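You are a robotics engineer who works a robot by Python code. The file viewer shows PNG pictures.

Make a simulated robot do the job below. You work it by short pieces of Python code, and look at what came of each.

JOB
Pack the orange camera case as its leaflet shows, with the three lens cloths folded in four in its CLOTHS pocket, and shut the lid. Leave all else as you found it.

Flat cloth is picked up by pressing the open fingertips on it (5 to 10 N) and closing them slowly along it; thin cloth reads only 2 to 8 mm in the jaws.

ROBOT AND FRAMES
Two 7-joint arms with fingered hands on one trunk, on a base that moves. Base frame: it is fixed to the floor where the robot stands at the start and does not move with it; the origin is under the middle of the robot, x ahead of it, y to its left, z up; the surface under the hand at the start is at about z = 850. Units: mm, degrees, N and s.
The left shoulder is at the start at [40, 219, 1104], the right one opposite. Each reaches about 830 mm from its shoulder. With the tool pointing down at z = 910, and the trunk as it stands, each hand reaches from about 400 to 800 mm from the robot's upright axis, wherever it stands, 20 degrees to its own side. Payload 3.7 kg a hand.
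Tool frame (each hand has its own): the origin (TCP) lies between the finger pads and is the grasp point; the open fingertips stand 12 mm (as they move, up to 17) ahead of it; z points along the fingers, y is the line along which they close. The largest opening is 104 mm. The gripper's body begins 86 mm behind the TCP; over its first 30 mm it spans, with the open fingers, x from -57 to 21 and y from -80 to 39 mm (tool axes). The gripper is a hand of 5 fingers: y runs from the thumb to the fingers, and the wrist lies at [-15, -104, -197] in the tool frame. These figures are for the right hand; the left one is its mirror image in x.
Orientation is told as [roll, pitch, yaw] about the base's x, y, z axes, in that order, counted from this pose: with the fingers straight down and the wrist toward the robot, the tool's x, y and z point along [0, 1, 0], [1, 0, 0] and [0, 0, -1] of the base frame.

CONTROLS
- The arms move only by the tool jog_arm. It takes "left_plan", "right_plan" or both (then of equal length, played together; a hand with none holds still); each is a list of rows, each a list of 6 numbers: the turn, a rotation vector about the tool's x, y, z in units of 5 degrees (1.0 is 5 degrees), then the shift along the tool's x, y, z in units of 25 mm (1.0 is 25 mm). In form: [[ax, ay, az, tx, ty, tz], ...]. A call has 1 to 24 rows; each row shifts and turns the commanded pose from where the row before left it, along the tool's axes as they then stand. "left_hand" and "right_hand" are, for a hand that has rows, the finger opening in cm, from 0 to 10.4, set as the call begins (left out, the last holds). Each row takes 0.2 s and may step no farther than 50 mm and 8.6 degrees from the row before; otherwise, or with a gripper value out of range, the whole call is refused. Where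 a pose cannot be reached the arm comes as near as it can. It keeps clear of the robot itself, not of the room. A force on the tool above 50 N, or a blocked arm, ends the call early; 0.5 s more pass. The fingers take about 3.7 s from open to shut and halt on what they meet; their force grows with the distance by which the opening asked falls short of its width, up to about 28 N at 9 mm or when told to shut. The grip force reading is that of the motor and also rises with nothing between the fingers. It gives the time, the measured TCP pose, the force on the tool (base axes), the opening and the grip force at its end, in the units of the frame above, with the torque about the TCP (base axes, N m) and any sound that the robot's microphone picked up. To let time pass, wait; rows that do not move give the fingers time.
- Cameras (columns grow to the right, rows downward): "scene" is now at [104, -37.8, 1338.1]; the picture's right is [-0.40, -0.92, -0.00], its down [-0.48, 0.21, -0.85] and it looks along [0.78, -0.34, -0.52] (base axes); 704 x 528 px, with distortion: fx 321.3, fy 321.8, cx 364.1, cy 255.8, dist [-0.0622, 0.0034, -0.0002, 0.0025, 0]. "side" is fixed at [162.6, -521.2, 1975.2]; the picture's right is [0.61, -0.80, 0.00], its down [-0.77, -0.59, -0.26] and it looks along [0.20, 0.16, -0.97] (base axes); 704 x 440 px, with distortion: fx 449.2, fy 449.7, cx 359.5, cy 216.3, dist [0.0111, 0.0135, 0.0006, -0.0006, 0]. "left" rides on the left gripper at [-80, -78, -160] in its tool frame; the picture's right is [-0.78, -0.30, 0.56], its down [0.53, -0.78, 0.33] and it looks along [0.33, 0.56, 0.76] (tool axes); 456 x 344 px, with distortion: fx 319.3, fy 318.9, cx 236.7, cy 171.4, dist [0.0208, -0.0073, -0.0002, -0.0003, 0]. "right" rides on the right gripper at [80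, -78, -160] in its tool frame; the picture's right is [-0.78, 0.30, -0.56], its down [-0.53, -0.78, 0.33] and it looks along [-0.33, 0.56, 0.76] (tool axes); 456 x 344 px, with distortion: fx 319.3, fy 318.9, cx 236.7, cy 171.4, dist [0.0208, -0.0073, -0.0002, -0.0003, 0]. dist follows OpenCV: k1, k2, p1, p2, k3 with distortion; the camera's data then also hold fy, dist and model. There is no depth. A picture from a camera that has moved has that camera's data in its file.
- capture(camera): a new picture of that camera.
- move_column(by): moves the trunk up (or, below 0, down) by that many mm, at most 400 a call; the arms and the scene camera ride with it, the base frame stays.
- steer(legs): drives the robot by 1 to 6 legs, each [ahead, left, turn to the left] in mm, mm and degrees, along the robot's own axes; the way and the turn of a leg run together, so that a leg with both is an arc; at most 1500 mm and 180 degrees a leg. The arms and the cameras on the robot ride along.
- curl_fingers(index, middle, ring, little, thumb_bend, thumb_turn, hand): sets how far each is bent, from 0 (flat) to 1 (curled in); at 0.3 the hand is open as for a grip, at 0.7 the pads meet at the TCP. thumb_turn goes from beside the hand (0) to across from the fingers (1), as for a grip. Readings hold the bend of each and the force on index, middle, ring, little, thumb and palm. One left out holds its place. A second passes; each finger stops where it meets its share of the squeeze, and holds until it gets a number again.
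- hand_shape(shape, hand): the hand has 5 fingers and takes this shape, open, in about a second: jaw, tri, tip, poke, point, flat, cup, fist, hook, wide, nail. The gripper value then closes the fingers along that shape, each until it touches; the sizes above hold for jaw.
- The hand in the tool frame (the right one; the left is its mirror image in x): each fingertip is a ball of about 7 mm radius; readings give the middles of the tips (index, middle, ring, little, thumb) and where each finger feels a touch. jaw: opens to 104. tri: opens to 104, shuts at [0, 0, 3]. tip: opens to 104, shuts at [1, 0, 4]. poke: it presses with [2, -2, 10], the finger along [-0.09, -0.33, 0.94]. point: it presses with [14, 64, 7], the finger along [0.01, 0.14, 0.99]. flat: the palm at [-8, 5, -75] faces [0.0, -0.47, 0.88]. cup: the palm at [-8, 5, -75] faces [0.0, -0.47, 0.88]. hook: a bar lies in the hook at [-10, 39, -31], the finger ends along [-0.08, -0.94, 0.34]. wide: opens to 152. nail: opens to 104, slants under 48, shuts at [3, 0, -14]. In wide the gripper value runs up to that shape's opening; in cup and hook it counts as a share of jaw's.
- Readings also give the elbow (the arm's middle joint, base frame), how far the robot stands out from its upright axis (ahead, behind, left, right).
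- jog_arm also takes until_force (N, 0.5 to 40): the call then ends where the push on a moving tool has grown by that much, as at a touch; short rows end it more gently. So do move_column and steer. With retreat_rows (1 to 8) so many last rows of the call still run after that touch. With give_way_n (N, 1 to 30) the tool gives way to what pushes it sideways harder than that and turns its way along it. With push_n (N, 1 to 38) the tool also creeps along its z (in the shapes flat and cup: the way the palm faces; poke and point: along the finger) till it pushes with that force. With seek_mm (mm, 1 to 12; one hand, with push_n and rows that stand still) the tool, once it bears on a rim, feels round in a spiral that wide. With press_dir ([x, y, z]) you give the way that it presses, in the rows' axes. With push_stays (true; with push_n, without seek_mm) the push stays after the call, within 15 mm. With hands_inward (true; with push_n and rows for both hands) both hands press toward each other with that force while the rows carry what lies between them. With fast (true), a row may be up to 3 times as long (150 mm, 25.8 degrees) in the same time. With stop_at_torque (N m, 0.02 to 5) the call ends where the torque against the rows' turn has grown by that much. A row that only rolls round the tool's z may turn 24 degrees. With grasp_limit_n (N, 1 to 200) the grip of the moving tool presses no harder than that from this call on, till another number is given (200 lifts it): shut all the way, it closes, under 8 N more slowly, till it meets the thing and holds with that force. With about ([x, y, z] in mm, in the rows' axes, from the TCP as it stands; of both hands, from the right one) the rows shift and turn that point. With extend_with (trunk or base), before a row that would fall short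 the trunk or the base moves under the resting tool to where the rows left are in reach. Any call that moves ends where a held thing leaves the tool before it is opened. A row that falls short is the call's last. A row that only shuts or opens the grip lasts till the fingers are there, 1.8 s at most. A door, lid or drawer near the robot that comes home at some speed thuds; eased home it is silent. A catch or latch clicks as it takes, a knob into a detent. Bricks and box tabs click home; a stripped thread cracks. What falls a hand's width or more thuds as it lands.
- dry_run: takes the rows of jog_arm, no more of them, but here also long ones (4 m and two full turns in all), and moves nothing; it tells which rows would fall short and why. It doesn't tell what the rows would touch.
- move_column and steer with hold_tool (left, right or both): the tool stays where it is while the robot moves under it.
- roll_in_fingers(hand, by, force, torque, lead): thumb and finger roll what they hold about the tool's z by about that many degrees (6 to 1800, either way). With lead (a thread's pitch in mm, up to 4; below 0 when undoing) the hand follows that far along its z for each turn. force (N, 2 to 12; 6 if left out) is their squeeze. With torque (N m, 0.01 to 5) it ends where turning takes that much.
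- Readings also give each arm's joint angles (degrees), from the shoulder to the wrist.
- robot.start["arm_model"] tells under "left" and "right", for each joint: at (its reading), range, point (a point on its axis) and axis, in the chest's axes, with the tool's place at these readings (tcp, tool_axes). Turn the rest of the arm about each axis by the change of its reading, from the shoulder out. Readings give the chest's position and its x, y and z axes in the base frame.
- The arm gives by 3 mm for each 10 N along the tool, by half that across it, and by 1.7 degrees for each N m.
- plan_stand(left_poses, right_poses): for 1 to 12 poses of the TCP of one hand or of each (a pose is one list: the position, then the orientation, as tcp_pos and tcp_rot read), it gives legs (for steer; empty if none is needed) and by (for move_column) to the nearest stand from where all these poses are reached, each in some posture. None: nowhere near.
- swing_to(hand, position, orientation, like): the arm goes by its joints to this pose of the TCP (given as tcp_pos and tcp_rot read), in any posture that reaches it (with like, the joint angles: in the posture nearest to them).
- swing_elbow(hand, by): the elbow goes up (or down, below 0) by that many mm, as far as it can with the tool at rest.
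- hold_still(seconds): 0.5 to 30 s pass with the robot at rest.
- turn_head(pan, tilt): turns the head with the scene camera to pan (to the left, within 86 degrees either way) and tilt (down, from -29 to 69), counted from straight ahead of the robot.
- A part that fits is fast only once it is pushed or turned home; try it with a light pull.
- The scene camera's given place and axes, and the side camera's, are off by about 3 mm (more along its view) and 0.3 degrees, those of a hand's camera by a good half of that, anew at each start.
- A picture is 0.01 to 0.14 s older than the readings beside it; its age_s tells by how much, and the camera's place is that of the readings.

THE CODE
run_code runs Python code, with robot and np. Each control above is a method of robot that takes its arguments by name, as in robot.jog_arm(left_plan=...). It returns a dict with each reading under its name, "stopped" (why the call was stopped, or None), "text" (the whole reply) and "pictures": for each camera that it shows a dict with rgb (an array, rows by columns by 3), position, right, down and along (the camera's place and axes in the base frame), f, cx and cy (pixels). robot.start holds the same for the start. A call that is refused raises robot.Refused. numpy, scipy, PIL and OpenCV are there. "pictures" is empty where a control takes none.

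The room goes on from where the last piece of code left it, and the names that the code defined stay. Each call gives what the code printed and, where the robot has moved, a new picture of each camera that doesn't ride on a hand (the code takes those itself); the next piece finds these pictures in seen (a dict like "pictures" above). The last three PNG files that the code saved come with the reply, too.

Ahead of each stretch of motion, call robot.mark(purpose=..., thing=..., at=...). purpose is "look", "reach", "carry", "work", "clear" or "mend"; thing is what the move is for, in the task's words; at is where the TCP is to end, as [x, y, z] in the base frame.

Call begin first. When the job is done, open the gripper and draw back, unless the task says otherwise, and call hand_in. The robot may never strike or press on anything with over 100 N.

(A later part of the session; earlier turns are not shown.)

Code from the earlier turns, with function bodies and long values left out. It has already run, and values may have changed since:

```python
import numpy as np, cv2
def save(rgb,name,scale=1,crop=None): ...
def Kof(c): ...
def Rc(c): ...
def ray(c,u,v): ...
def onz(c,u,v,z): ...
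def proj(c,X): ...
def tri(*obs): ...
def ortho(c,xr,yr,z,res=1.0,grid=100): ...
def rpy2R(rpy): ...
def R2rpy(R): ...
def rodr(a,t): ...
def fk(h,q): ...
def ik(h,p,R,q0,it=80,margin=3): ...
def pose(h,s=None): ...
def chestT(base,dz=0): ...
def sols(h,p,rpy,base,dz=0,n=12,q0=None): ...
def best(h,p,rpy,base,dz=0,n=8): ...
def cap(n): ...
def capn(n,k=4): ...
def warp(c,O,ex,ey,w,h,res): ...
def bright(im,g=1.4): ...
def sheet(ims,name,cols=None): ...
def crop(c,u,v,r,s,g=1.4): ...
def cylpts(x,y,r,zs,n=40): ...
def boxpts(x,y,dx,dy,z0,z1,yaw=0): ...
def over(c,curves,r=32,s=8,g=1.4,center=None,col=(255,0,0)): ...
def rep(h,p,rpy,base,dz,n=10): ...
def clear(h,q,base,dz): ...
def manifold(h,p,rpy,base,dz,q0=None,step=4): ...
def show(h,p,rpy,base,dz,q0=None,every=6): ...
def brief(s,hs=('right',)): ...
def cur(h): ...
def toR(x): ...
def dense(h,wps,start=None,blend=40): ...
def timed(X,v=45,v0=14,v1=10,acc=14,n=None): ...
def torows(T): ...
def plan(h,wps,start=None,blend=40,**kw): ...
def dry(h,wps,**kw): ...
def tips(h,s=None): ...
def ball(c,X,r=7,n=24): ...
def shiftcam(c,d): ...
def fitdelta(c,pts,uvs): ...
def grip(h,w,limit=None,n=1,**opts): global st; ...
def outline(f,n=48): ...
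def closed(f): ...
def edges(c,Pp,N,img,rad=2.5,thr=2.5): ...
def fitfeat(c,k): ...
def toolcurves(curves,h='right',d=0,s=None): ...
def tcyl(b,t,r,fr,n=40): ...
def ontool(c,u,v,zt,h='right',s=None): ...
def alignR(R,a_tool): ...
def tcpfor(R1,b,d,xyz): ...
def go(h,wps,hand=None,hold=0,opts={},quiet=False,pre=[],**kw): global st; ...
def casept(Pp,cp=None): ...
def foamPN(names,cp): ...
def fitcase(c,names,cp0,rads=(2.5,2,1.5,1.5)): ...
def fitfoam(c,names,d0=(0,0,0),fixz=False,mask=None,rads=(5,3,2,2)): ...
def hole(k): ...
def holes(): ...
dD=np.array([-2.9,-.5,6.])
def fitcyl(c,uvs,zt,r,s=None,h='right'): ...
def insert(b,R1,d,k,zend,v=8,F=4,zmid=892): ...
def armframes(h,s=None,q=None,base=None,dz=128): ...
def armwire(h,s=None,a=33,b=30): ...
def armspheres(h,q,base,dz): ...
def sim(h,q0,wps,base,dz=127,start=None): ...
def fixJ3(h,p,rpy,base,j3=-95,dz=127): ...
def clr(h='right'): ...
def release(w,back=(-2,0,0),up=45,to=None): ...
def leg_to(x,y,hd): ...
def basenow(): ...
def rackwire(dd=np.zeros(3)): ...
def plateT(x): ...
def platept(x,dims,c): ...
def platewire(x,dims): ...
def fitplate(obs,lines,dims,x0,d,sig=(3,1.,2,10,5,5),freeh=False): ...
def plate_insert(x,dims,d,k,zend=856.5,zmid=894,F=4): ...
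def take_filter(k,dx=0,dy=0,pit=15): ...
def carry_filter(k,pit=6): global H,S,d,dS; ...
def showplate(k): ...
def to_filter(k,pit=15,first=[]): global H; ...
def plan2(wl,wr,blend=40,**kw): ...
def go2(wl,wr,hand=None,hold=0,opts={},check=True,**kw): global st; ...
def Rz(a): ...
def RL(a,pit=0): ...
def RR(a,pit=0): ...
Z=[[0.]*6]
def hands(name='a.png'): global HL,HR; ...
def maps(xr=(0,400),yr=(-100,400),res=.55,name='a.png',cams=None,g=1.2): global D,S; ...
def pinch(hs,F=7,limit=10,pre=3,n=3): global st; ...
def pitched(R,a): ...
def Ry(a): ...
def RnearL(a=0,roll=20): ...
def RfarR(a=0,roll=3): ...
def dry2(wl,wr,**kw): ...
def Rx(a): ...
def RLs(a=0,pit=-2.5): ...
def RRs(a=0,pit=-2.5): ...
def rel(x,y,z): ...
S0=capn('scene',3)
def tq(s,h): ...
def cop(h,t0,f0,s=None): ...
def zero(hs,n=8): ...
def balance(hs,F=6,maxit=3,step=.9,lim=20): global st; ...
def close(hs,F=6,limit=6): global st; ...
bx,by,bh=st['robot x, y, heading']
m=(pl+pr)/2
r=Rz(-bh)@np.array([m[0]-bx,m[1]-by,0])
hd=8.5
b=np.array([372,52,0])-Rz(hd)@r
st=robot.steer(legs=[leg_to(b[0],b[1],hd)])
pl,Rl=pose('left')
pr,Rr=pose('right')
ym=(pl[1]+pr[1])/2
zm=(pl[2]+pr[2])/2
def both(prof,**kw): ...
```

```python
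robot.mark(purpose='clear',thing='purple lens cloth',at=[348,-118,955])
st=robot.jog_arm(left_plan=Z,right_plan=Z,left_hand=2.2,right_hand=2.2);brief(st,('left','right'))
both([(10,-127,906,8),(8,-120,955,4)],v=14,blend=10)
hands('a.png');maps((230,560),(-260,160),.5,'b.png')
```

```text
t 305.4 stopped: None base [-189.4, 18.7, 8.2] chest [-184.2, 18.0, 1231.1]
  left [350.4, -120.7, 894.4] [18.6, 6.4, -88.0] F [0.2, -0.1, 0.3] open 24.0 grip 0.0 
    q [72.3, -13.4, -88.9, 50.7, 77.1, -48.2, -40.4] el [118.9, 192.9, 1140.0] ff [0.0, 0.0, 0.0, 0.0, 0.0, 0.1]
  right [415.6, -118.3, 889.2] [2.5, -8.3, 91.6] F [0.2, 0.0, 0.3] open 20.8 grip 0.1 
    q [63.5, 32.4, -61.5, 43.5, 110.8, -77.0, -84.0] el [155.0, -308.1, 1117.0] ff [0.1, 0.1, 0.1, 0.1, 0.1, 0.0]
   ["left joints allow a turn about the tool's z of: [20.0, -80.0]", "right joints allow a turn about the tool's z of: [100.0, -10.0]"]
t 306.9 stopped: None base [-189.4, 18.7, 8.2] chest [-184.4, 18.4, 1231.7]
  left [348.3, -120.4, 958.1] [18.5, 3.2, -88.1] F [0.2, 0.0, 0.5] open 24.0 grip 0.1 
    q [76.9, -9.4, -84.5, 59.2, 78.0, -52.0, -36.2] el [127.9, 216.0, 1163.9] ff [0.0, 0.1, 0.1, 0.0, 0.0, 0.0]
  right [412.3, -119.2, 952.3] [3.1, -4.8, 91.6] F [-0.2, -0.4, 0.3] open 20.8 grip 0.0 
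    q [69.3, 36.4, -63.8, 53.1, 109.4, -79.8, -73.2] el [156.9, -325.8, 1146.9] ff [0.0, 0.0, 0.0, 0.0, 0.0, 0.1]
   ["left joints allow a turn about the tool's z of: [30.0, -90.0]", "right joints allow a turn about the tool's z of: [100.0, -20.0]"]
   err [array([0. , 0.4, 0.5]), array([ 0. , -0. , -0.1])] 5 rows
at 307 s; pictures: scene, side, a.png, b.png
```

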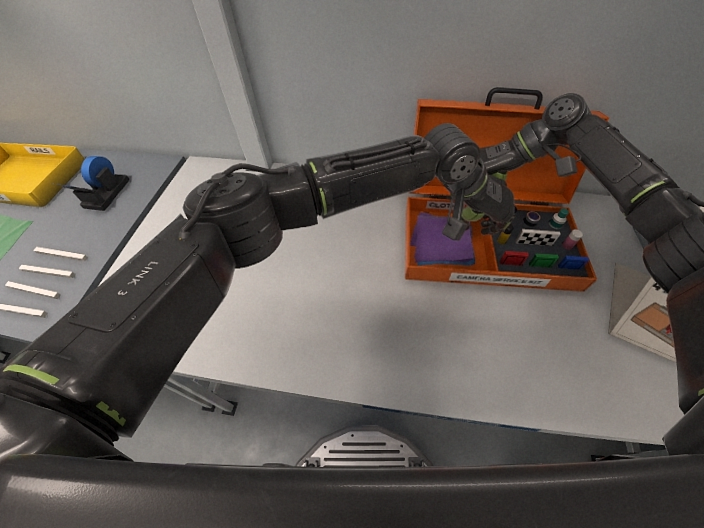

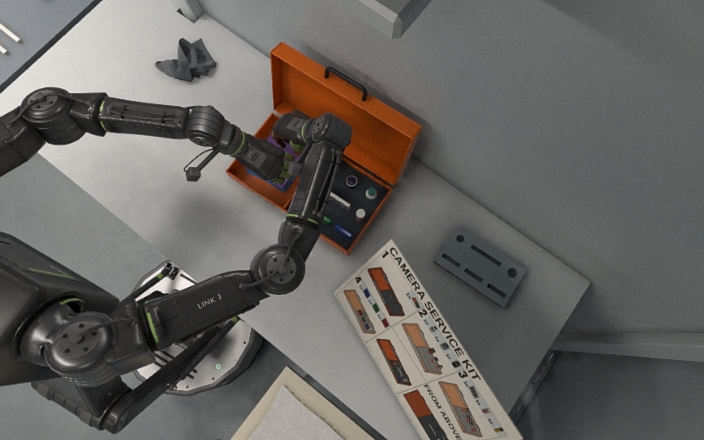

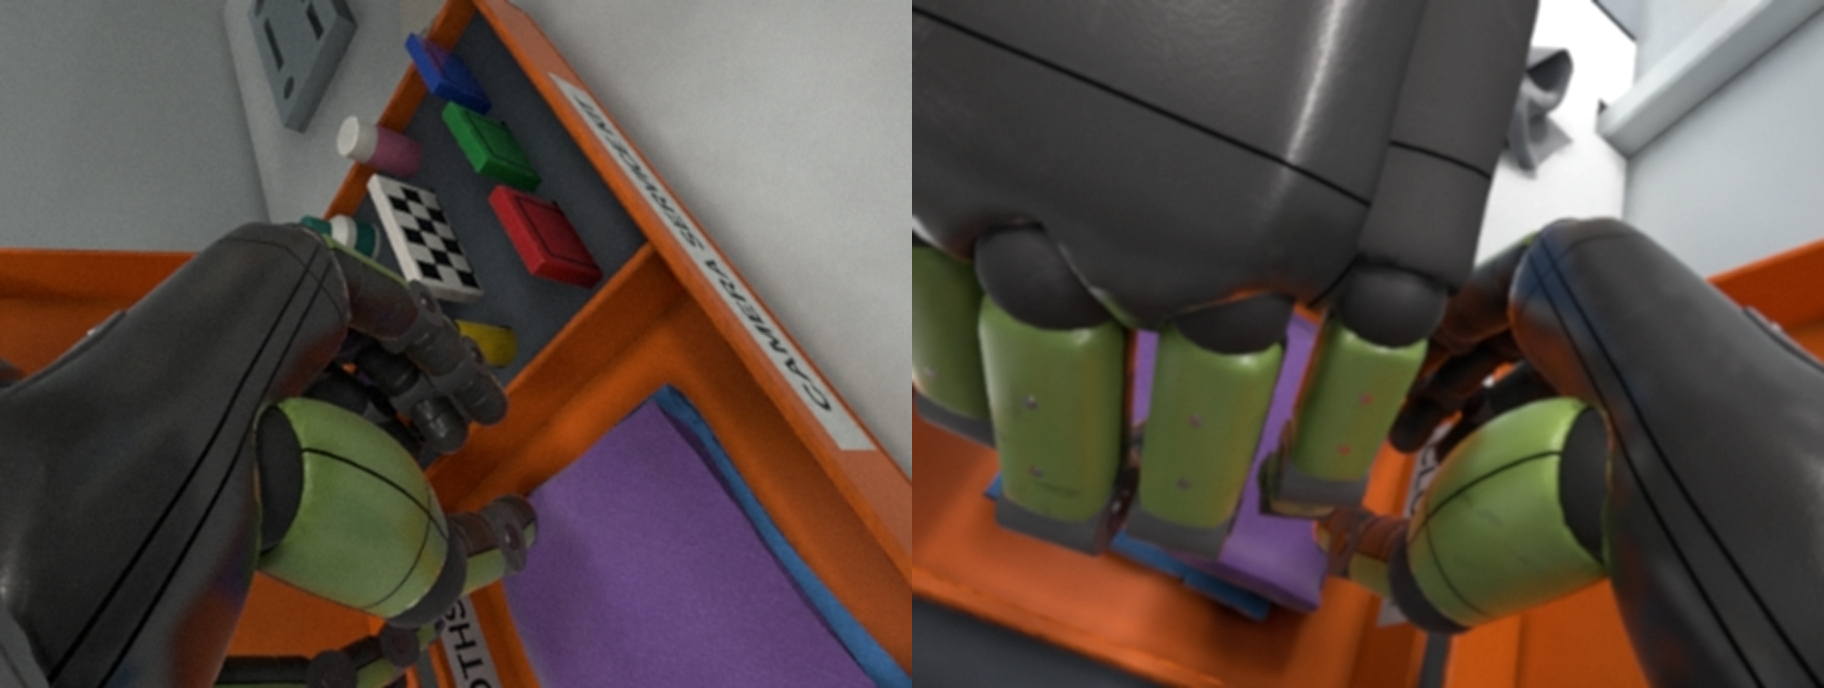

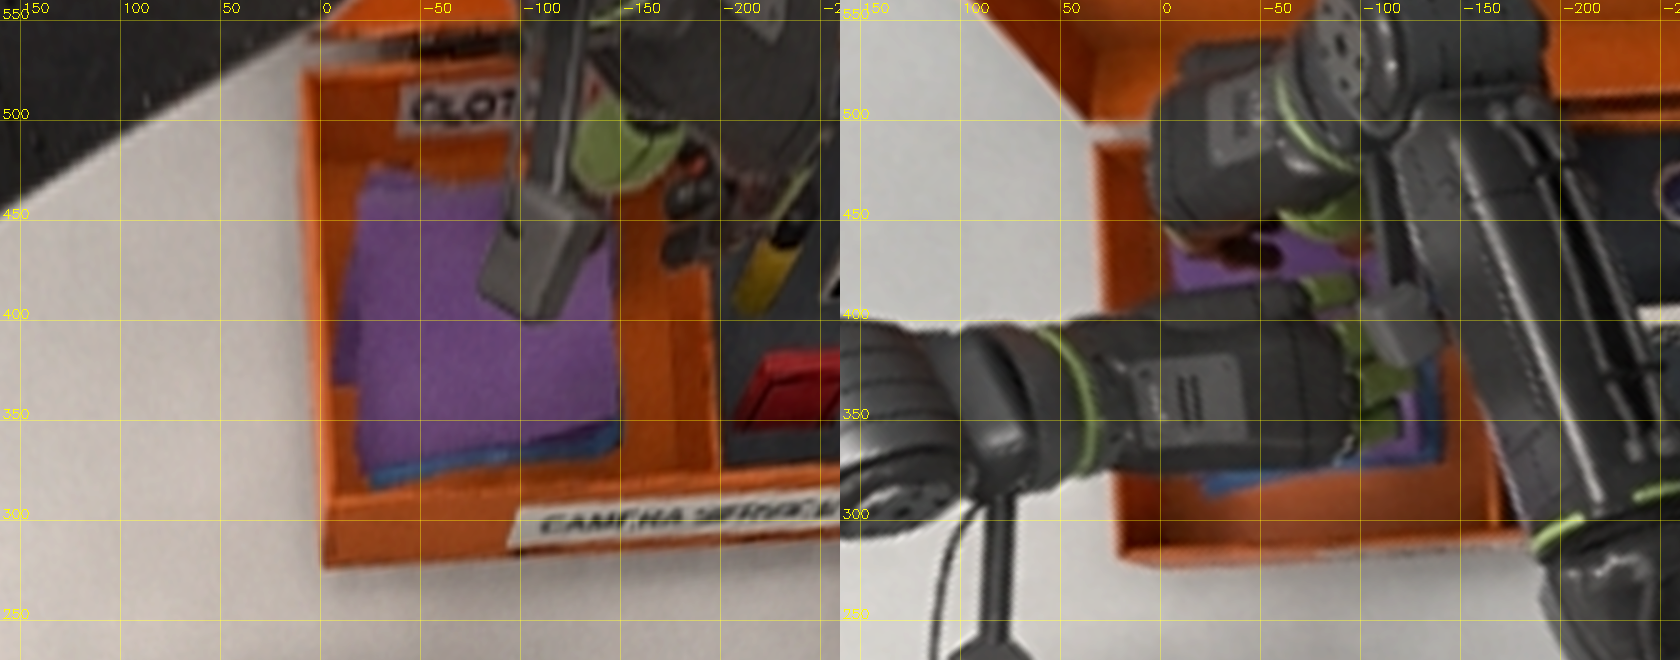

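```python
D=capn('side',10);S=capn('scene',6);HR=capn('right',6)
def stretch(im,lo=2,hi=60):
    g=im.astype(float);a,b=np.percentile(g,lo),np.percentile(g,hi);return np.clip((g-a)/(b-a)*255,0,255).astype(np.uint8)
sheet([crop(D,186,60,40,11,1.5),crop(HR,310,50,50,9,1.2)],'d.png')
sheet([crop(S0,270,205,45,10,1.4),bright(ortho(shiftcam(D,dD),(370,580),(220,430),856,.235,20),1.5)],'e.png')
```

```text
at 307 s; pictures: d.png, e.png
```

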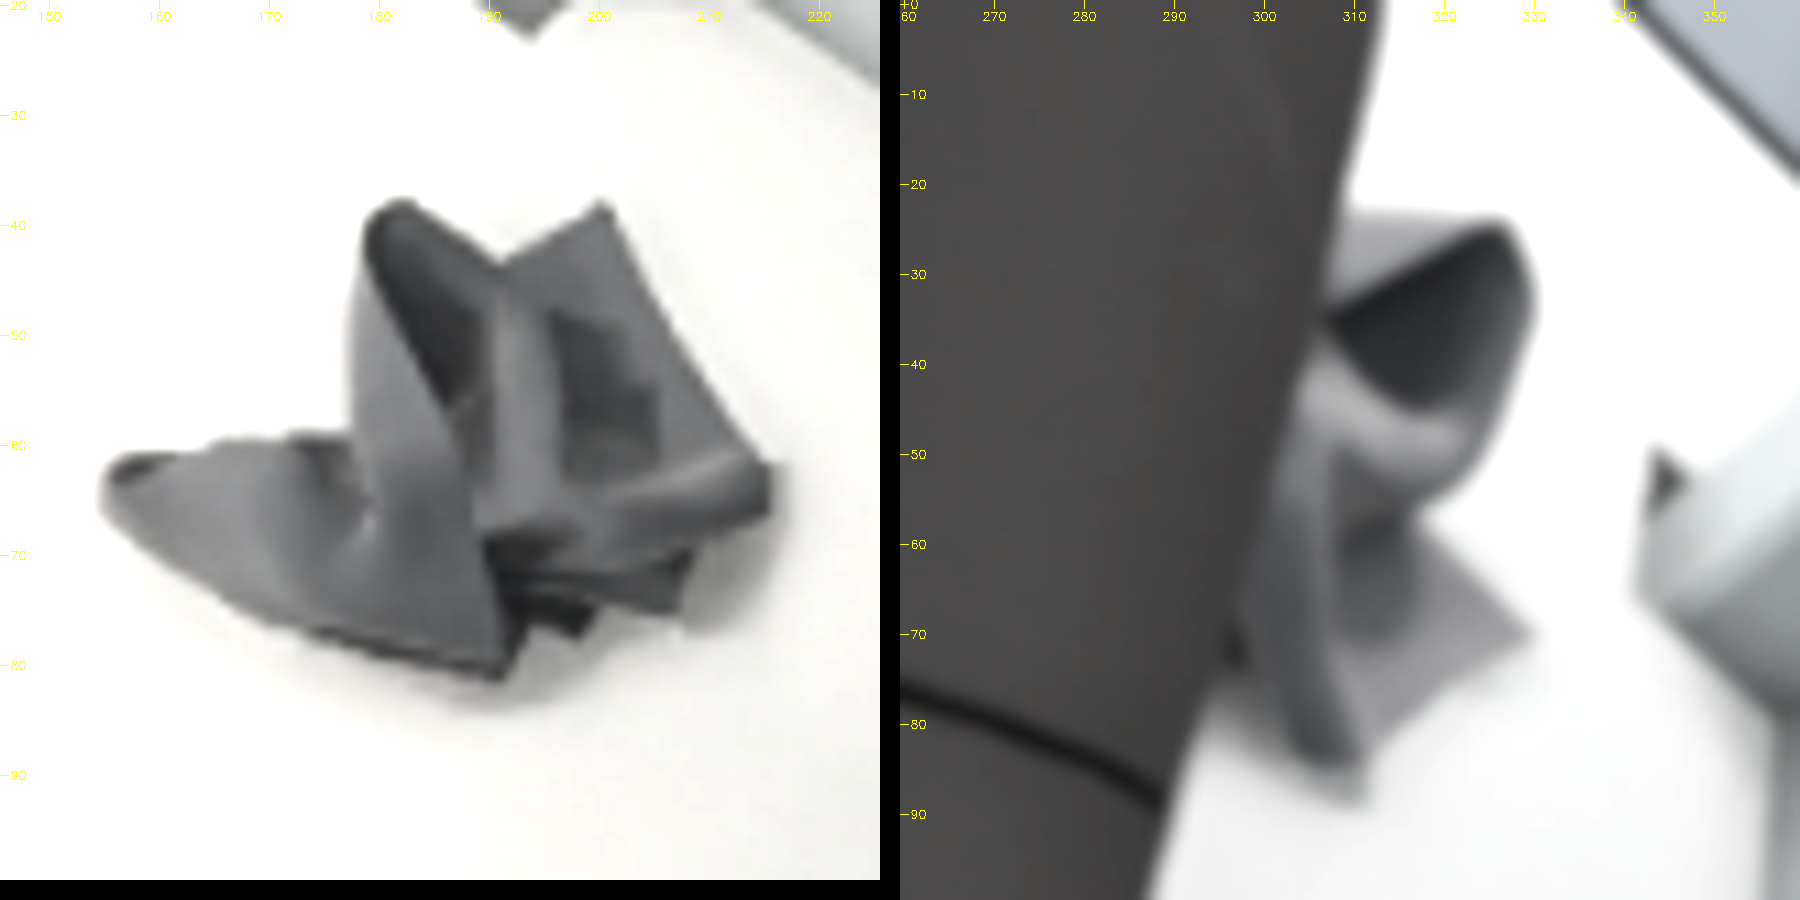

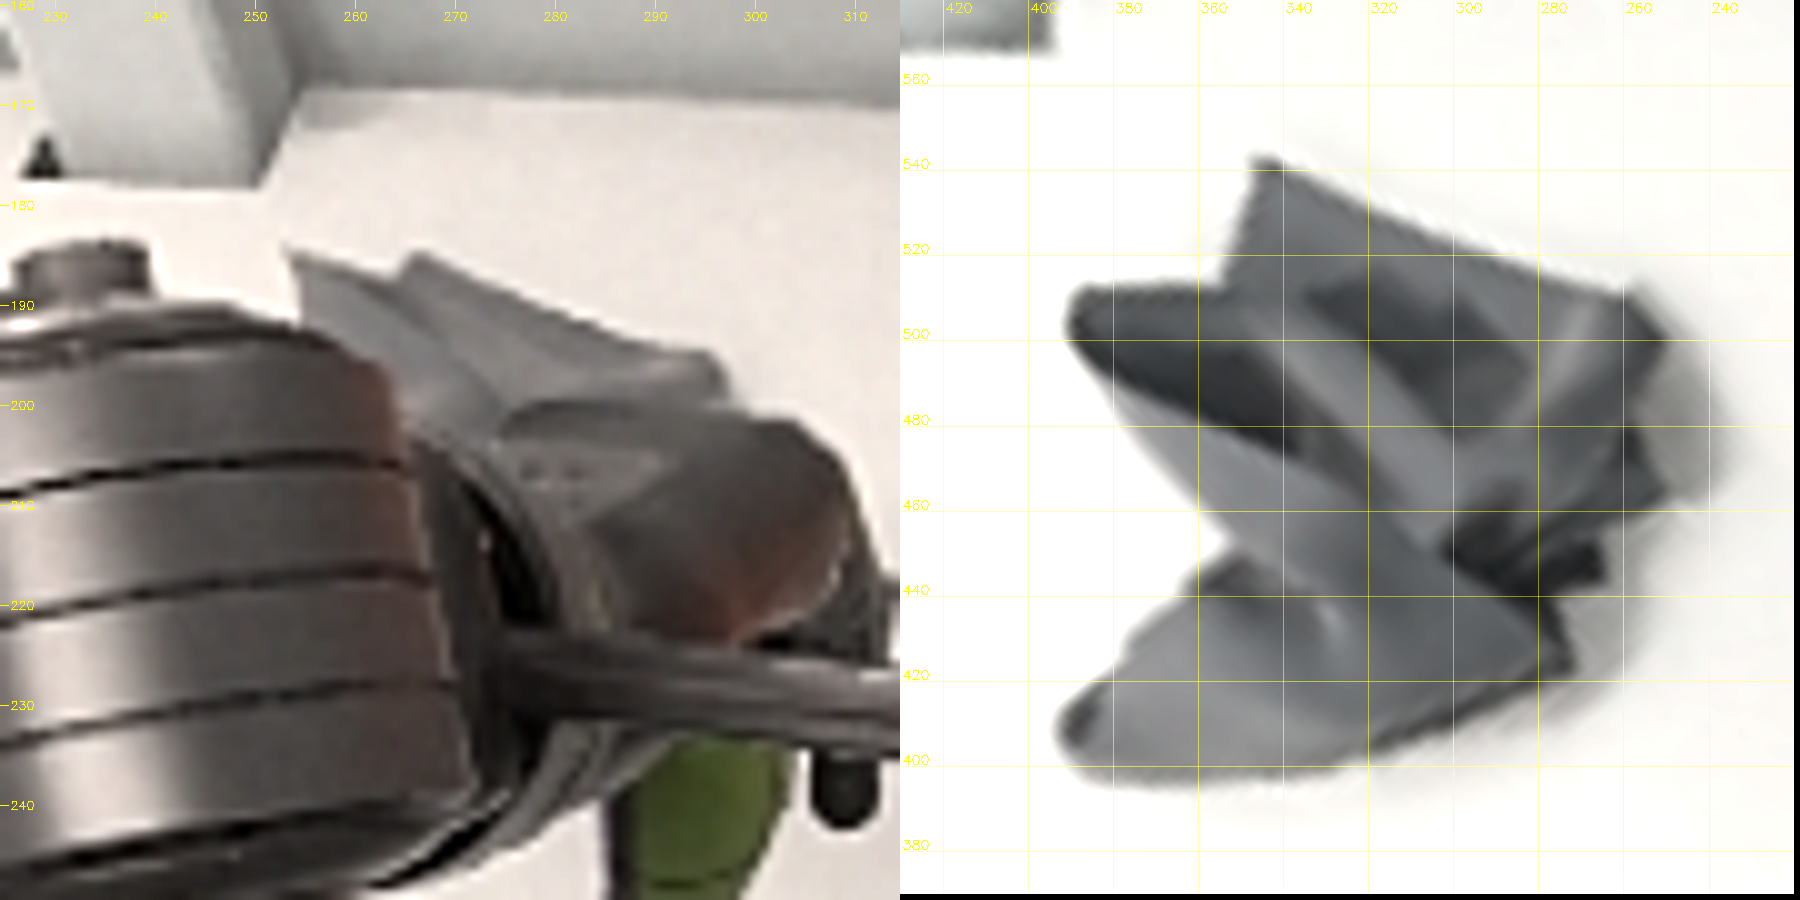

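```python
bx,by,bh=st['robot x, y, heading']
RLw=Rz(bh)@rpy2R((-90,0,-10))
wl=[((330,-20,975),Rz(15)@pose('left')[1]),(rel(470,130,1000),Rz(bh)@rpy2R((-35,0,-40))),(rel(450,270,1010),RLw)]
wr=[((395,-115,968),Rz(-10)@pose('right')[1]),(rel(540,-10,965),Rz(bh)@rpy2R((0,0,28)))]
T=plan2(wl,wr)
for (a,Ra),(b,Rb) in zip(T['left'],T['right']):
    ca=a+Ra@[-80,-78,-160];cb=b+Rb@[80,-78,-160]
    print(a.round(),b.round(),R2rpy(Ra).round(),round(np.linalg.norm(ca-cb)),round(np.linalg.norm(a+Ra@[20,20,-70]-cb)))
dry2(wl,wr)
B,dz=basenow()
print(sim('left',st['left_joint angles'],wl,B,dz));print(sim('right',st['right_joint angles'],wr,B,dz))
print([j['range'] for j in robot.start['arm_model']['left']['joints']] if 'joints' in robot.start['arm_model']['left'] else robot.start['arm_model']['left'])
```

```text
[ 348. -120.  958.] [ 412. -119.  952.] [ 19.   3. -88.] 203 105
[ 345. -100.  961.] [ 410. -119.  954.] [ 19.   3. -85.] 213 116
[339. -67. 967.] [ 407. -118.  957.] [ 19.   3. -80.] 231 138
[331. -25. 974.] [ 404. -117.  960.] [ 18.   3. -74.] 253 171
[322.   6. 978.] [ 399. -115.  964.] [ 13.   1. -69.] 268 200
[314.  33. 981.] [ 395. -109.  967.] [  7.  -1. -64.] 278 221
[305.  59. 983.] [391. -98. 968.] [  1.  -2. -60.] 283 237
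[297.  85. 986.] [387. -83. 968.] [ -5.  -3. -55.] 288 250
[289. 112. 989.] [384. -69. 967.] [-11.  -3. -50.] 295 262
[281. 138. 992.] [380. -55. 967.] [-18.  -3. -45.] 302 275
[273. 165. 995.] [377. -40. 967.] [-24.  -3. -41.] 312 288
[265. 191. 998.] [373. -26. 967.] [-30.  -1. -36.] 322 300
[ 257.  216. 1000.] [370. -11. 966.] [-36.  -1. -31.] 334 311
[ 252.  233. 1001.] [366.   3. 966.] [-43.  -2. -28.] 345 315
[ 247.  250. 1003.] [363.  18. 966.] [-49.  -3. -24.] 354 318
[ 242.  267. 1004.] [359.  32. 966.] [-56.  -3. -20.] 363 320
[ 237.  283. 1005.] [356.  46. 966.] [-63.  -4. -17.] 372 322
[ 232.  300. 1006.] [353.  58. 965.] [-70.  -3. -13.] 383 326
[ 227.  317. 1008.] [351.  68. 965.] [-77.  -3.  -9.] 395 332
[ 223.  333. 1009.] [349.  76. 965.] [-83.  -2.  -5.] 409 338
[ 219.  344. 1010.] [348.  82. 965.] [-88.  -1.  -3.] 417 342
[ 217.  350. 1010.] [347.  86. 965.] [-90.  -0.  -2.] 420 343
21 every row is in reach
left fingertips at the last pose, as now bent (base frame): [[234.0, 345.0, 1014.0], [234.0, 345.0, 997.0], [236.0, 349.0, 980.0], [238.0, 361.0, 965.0], [198.0, 347.0, 1008.0]]
right fingertips at the last pose, as now bent (base frame): [[357.0, 101.0, 960.0], [367.0, 87.0, 960.0], [377.0, 75.0, 964.0], [388.0, 63.0, 976.0], [330.0, 74.0, 961.0]]
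(array([ 15. ,  61.2, -29.6,  81.2, 163. , -58.5, -17.8]), array([275.6, 139.1]), np.float64(0.2956068354005676), array([-160.1,  520.9, 1080.1]))
(array([ 71.3,  25.2, -78.1,  95.1,  48.9, -66.9,  43.7]), array([125.7,  52.8]), np.float64(0.005454843659798782), array([ 181. , -266.5, 1142.6]))
{'at': [130.24, 28.55, -84.31, 102.24, 94.17, -96.62, 74.66], 'range': [[-66.0, 170.0], [-23.0, 147.0], [-147.0, 147.0], [2.0, 144.0], [-164.0, 164.0], [-115.0, 115.0], [-172.0, 172.0]], 'point': [[38.7, 152.1, 0.4], [38.7, 220.6, 0.3], [102.4, 266.2, 54.4], [257.1, 355.0, 188.1], [285.5, 271.2, 224.7], [315.3, 81.0, 275.6], [348.6, 81.1, 231.7]], 'axis': [[0.0, -1.0, 0.0013], [-0.6469, 0.001, 0.7626], [-0.6698, -0.4787, -0.5676], [0.6798, -0.088, -0.7281], [-0.1498, 0.9552, -0.2554], [-0.7655, -0.2756, -0.5814], [-0.6043, -0.0024, 0.7967]], 'slides': [False, False, False, False, False, False, False], 'tcp': [420.6, 66.1, 78.7], 'tool_axes': [[-0.0105, 0.9999, -0.0049], [0.9999, 0.0105, 0.0031], [0.0032, -0.0049, -1.0]], 'A': array([[ 0. , -1. ,  0. ],
       [-0.6,  0. ,  0.8],
       [-0.7, -0.5, -0.6],
       [ 0.7, -0.1, -0.7],
       [-0.1,  1. , -0.3],
       [-0.8, -0.3, -0.6],
       [-0.6, -0. ,  0.8]]), 'Pt': array([[ 38.7, 152.1,   0.4],
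       [ 38.7, 220.6,   0.3],
       [102.4, 266.2,  54.4],
       [257.1, 355. , 188.1],
       [285.5, 271.2, 224.7],
       [315.3,  81. , 275.6],
       [348.6,  81.1, 231.7]]), 'Rt': array([[-0.,  1.,  0.],
       [ 1.,  0., -0.],
       [-0.,  0., -1.]])}
at 307 s; pictures: scene, side
```

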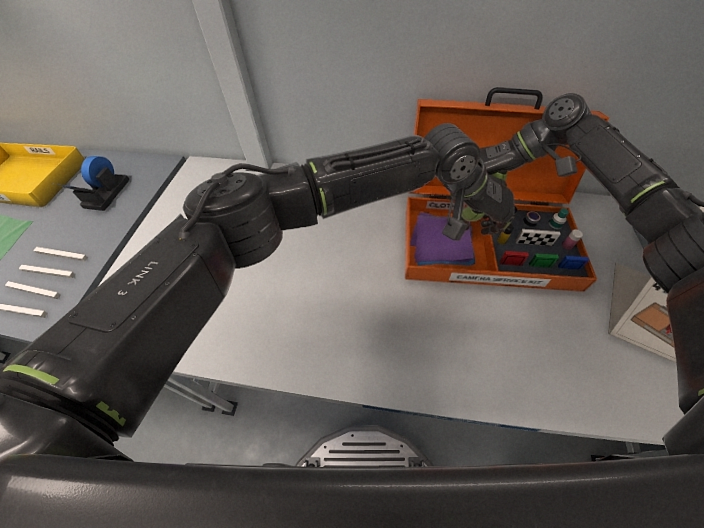

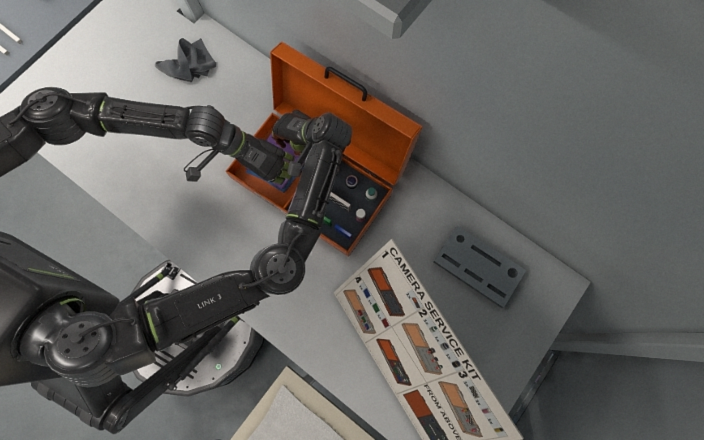

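```python
wl=[((330,-20,975),Rz(15)@pose('left')[1]),(rel(460,220,1010),Rz(bh)@rpy2R((-45,0,-30)))]
robot.mark(purpose='reach',thing='grey lens cloth (corner)',at=[522,336,862])
go2(wl,wr,hand=(5.0,3.4))
S0=capn('scene',4);D0=capn('side',6)
st=robot.steer(legs=[leg_to(-165,335,0)]);brief(st,('left','right'))
hands('a.png');S=capn('scene',6);D=capn('side',6)
sheet([crop(S,362,190,60,7,1.5),crop(D,280,165,50,8,1.4)],'b.png')
```

```text
t 311.0 stopped: None base [-189.4, 18.7, 8.2] chest [-185.9, 21.7, 1231.2]
  left [233.0, 301.7, 1007.8] [-45.3, -0.1, -21.6] F [0.2, -0.2, 0.2] open 49.6 grip 0.1 
    q [56.3, 65.9, -62.7, 93.2, 126.3, -54.9, -7.7] el [-97.9, 540.0, 1159.1] ff [0.1, 0.1, 0.0, 0.0, 0.1, 0.0]
  right [346.0, 85.3, 963.9] [-0.4, 0.0, 36.4] F [0.2, -0.3, 0.2] open 32.8 grip 0.1 
    q [71.7, 25.7, -78.4, 95.7, 48.9, -67.0, 43.6] el [177.9, -267.9, 1142.9] ff [0.2, 0.1, 0.0, 0.1, 0.0, 0.0]
   ["left joints allow a turn about the tool's z of: [90.0, -170.0]", "right joints allow a turn about the tool's z of: [140.0, -110.0]"]
   err [array([-1.5, -0.4, -2.2]), array([-0.5, -0.5, -1.1])] 15 rows
t 313.8 stopped: None base [-165.4, 334.0, 0.1] chest [-162.1, 340.7, 1231.1]
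  left [293.1, 557.4, 1007.2] [-45.4, -0.1, -29.8] F [0.2, -0.1, 0.2] open 49.6 grip 0.0 
    q [56.3, 65.9, -62.6, 93.0, 126.3, -54.9, -7.8] el [-0.0, 840.0, 1158.9] ff [0.0, 0.0, 0.0, 0.0, 0.0, 0.0]
  right [372.7, 327.1, 963.9] [-0.3, 0.0, 28.1] F [0.0, -0.3, 0.3] open 32.8 grip 0.1 
    q [71.7, 25.7, -78.3, 95.8, 48.9, -66.9, 43.7] el [154.9, -0.0, 1143.0] ff [0.1, 0.0, 0.0, 0.0, 0.1, 0.0]
at 314 s; pictures: scene, side, a.png, b.png
```

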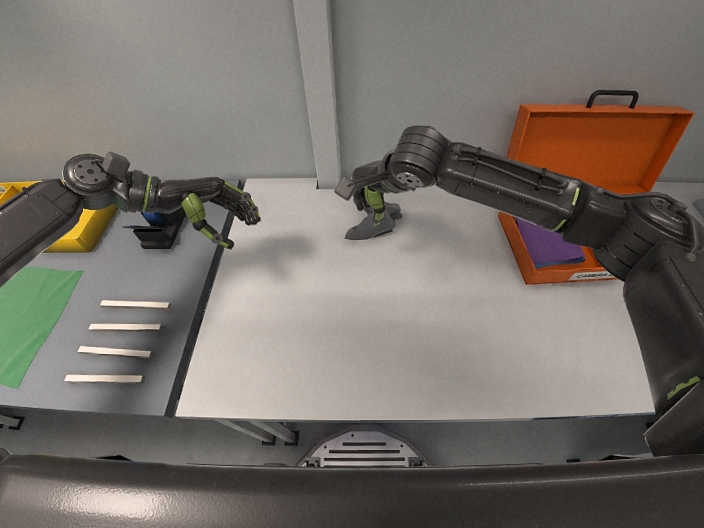

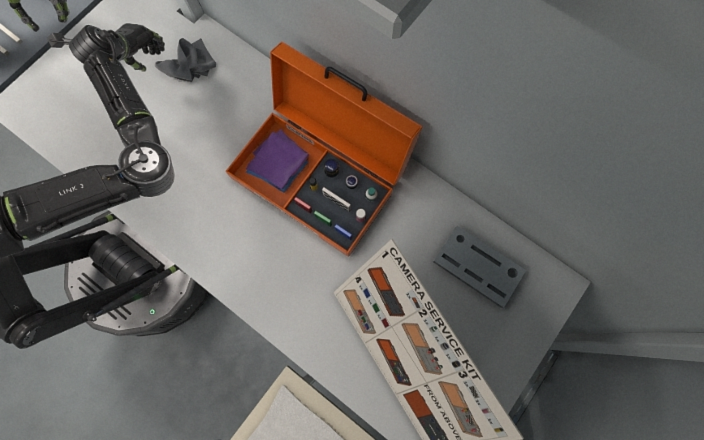

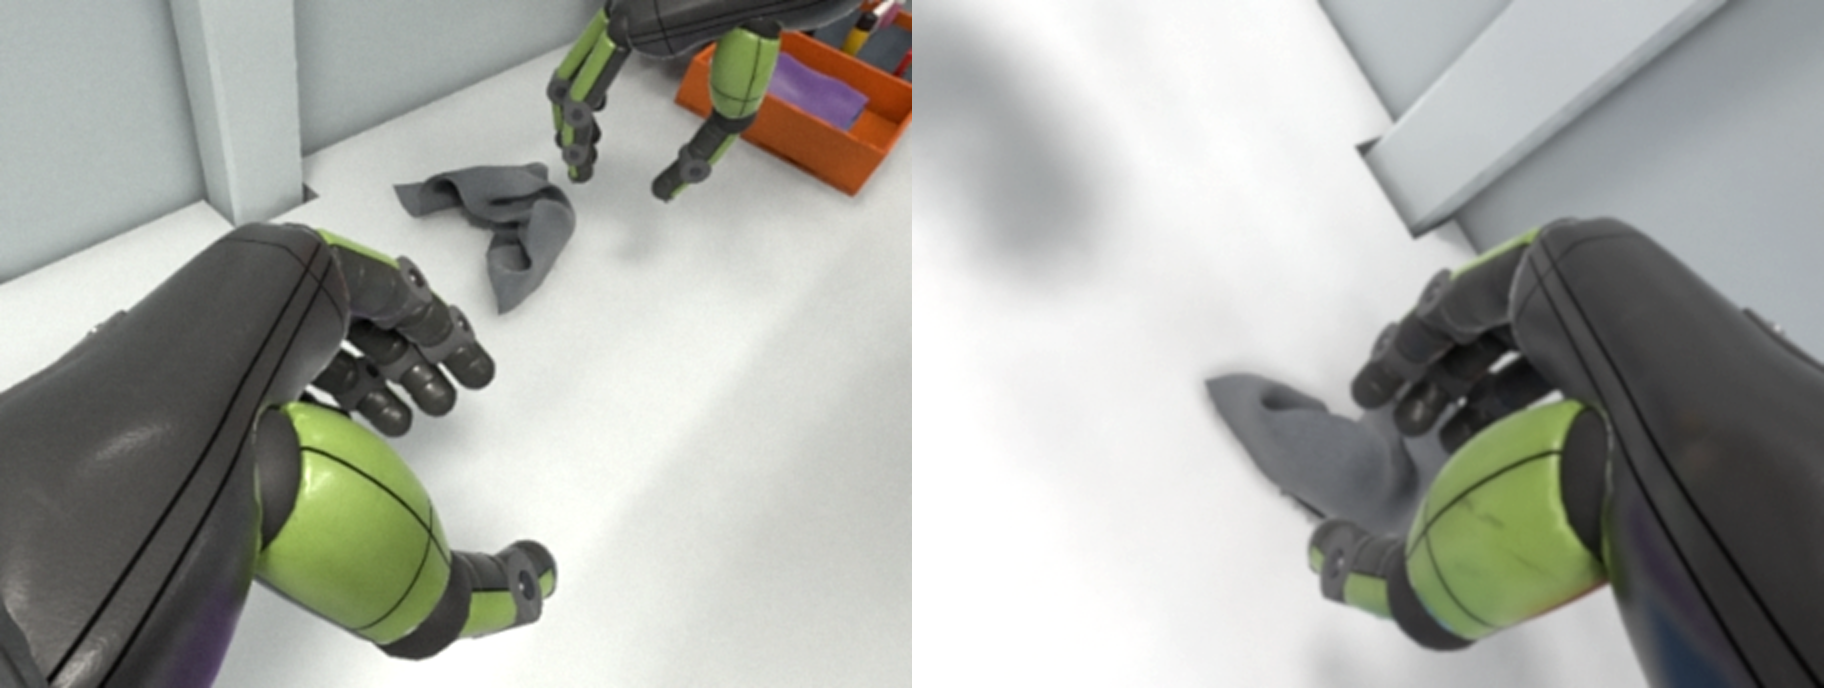

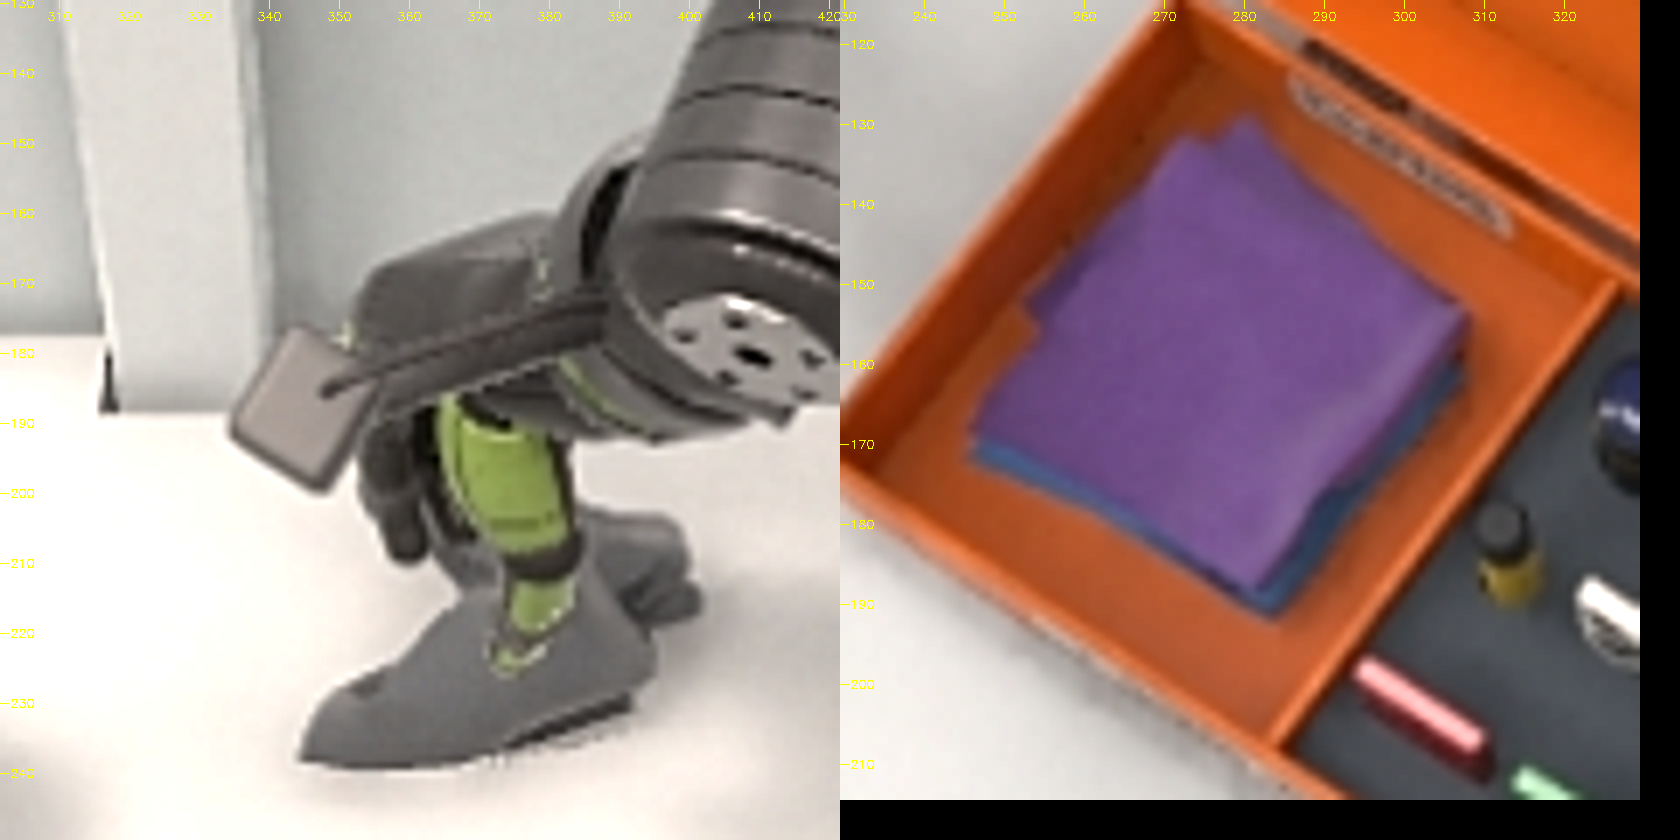

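```python
HL=capn('left',8);HR=capn('right',6)
def enh(im,lo=50,hi=175): return np.clip((im.astype(float)-lo)/(hi-lo)*255,0,255).astype(np.uint8)
sheet([enh(crop(HL,243,115,55,9,1.0),30,170),enh(crop(HR,190,225,55,9,1.0),50,190)],'d.png')
Dc=shiftcam(D,dD)
print('C1',tri((Dc,200.3,37.8),(HL,196.5,92.5)))
print('cone',tri((Dc,182,38),(HL,207,108)))
print('near tip',tri((Dc,154.8,64.5),(HL,250,157),(HR,147,191),(S,344.5,238)))
```

```text
C1 (array([544.4, 349.6, 851.3]), [0.3, 0.3])
cone (array([501.6, 374.9, 867.2]), [5.5, 5.5])
near tip (array([397.4, 384.8, 855.1]), [4.7, 2.2, 6.2, 1.0])
at 314 s; pictures: d.png
```

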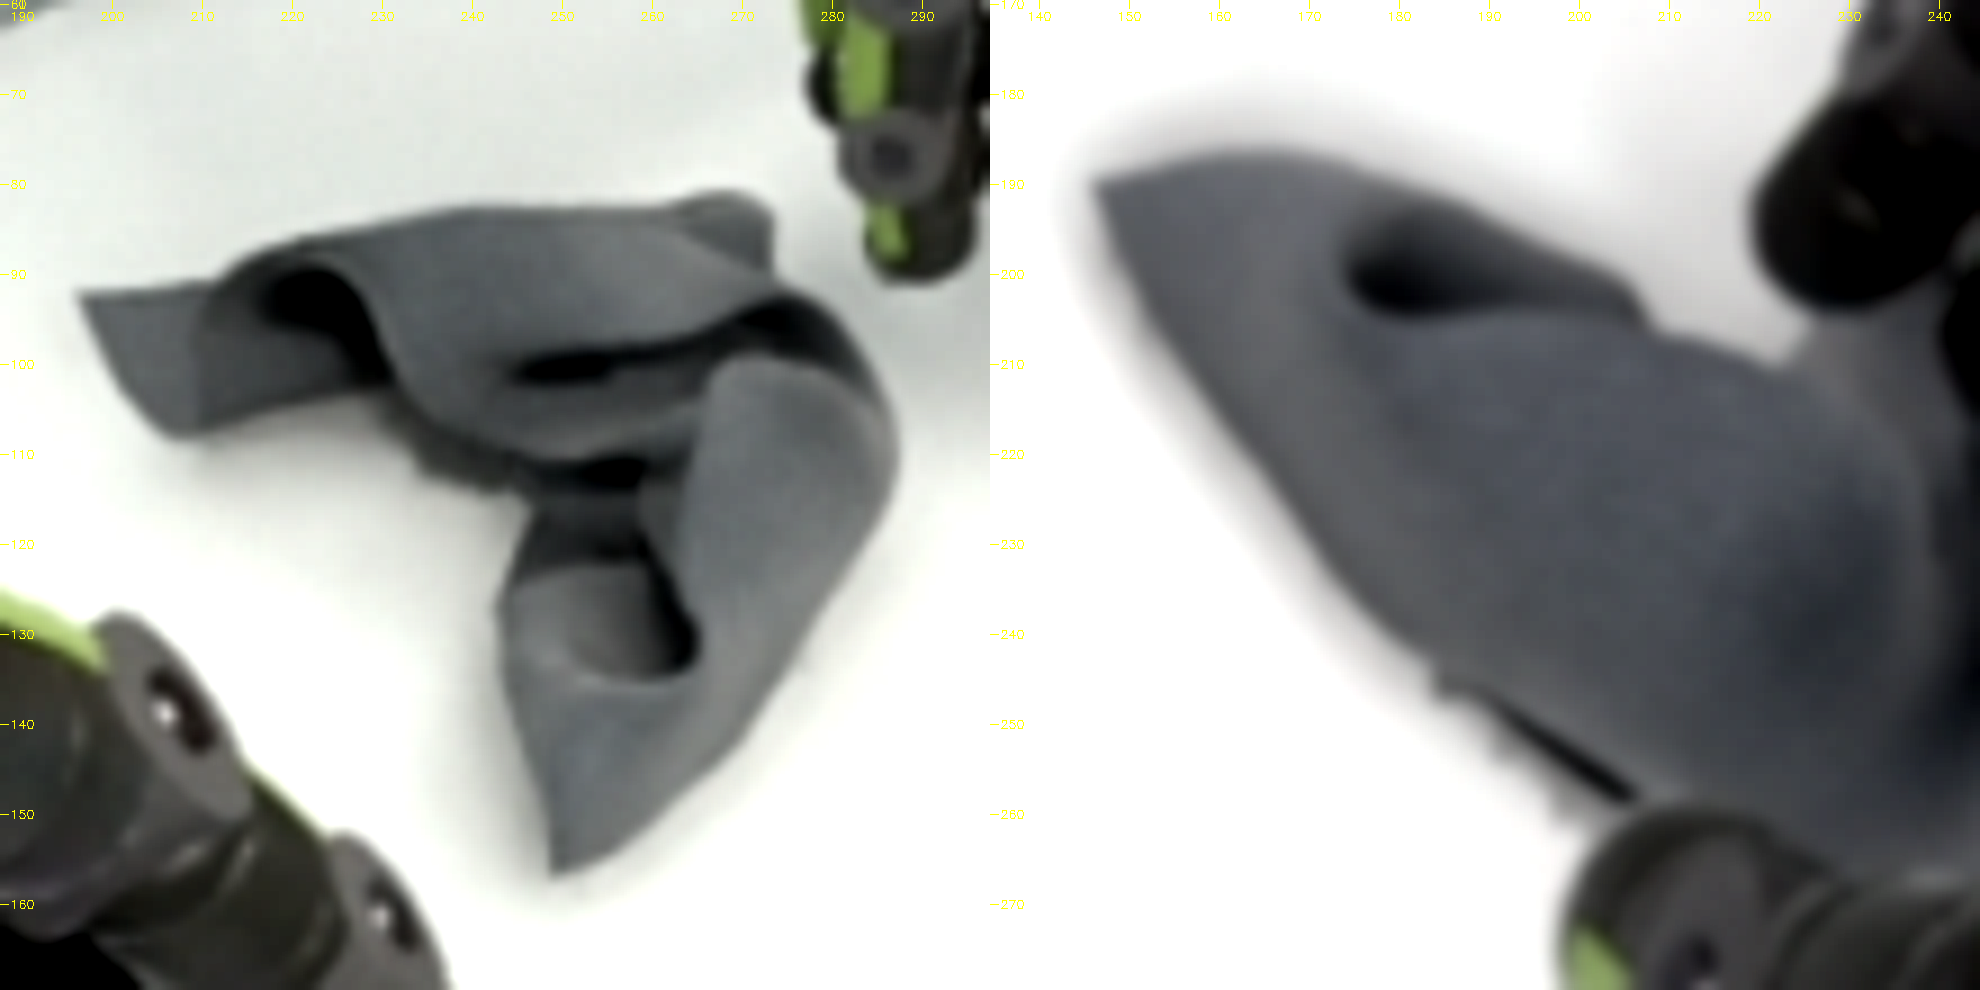

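```python
RC=rpy2R((0,0,28))
w=[((495,330,935),RC),((509.5,333,900),RC)]
dry('right',w+[((509.5,333,860),RC)])
go('right',w,hand=3.0)
hands('a.png');D=capn('side',4);Dc=shiftcam(D,dD)
sheet([bright(ortho(c,(440,570),(270,400),852,.2,10),1.3) for c in (HR,HL)],'b.png')
print(tips('right'))
```

```text
7 rows: every row is in reach
right fingertips at the last pose, as now bent (base frame): [[528.0, 349.0, 857.0], [536.0, 334.0, 857.0], [544.0, 320.0, 861.0], [554.0, 307.0, 873.0], [487.0, 320.0, 858.0]]
t 315.5 stopped: None base [-165.4, 334.1, 0.1] chest [-161.8, 340.3, 1231.1]
  right [509.8, 332.8, 899.8] [-0.1, 0.1, 28.2] F [-0.1, -0.2, 0.3] open 30.4 grip 0.1 
    q [70.9, 5.1, -74.7, 43.1, 60.5, -48.4, 11.1] el [176.1, 110.9, 1133.1] ff [0.1, 0.0, 0.0, 0.1, 0.0, 0.1]
   ["right joints allow a turn about the tool's z of: [60.0, -20.0]"]
   err [ 0.3 -0.2 -0.2] 6 rows
[[525.7 348.6 896. ]
 [534.  333.5 895.8]
 [543.1 319.7 900.5]
 [552.7 306.7 912.3]
 [489.8 322.3 897.1]]
at 315 s; pictures: scene, side, a.png, b.png
```

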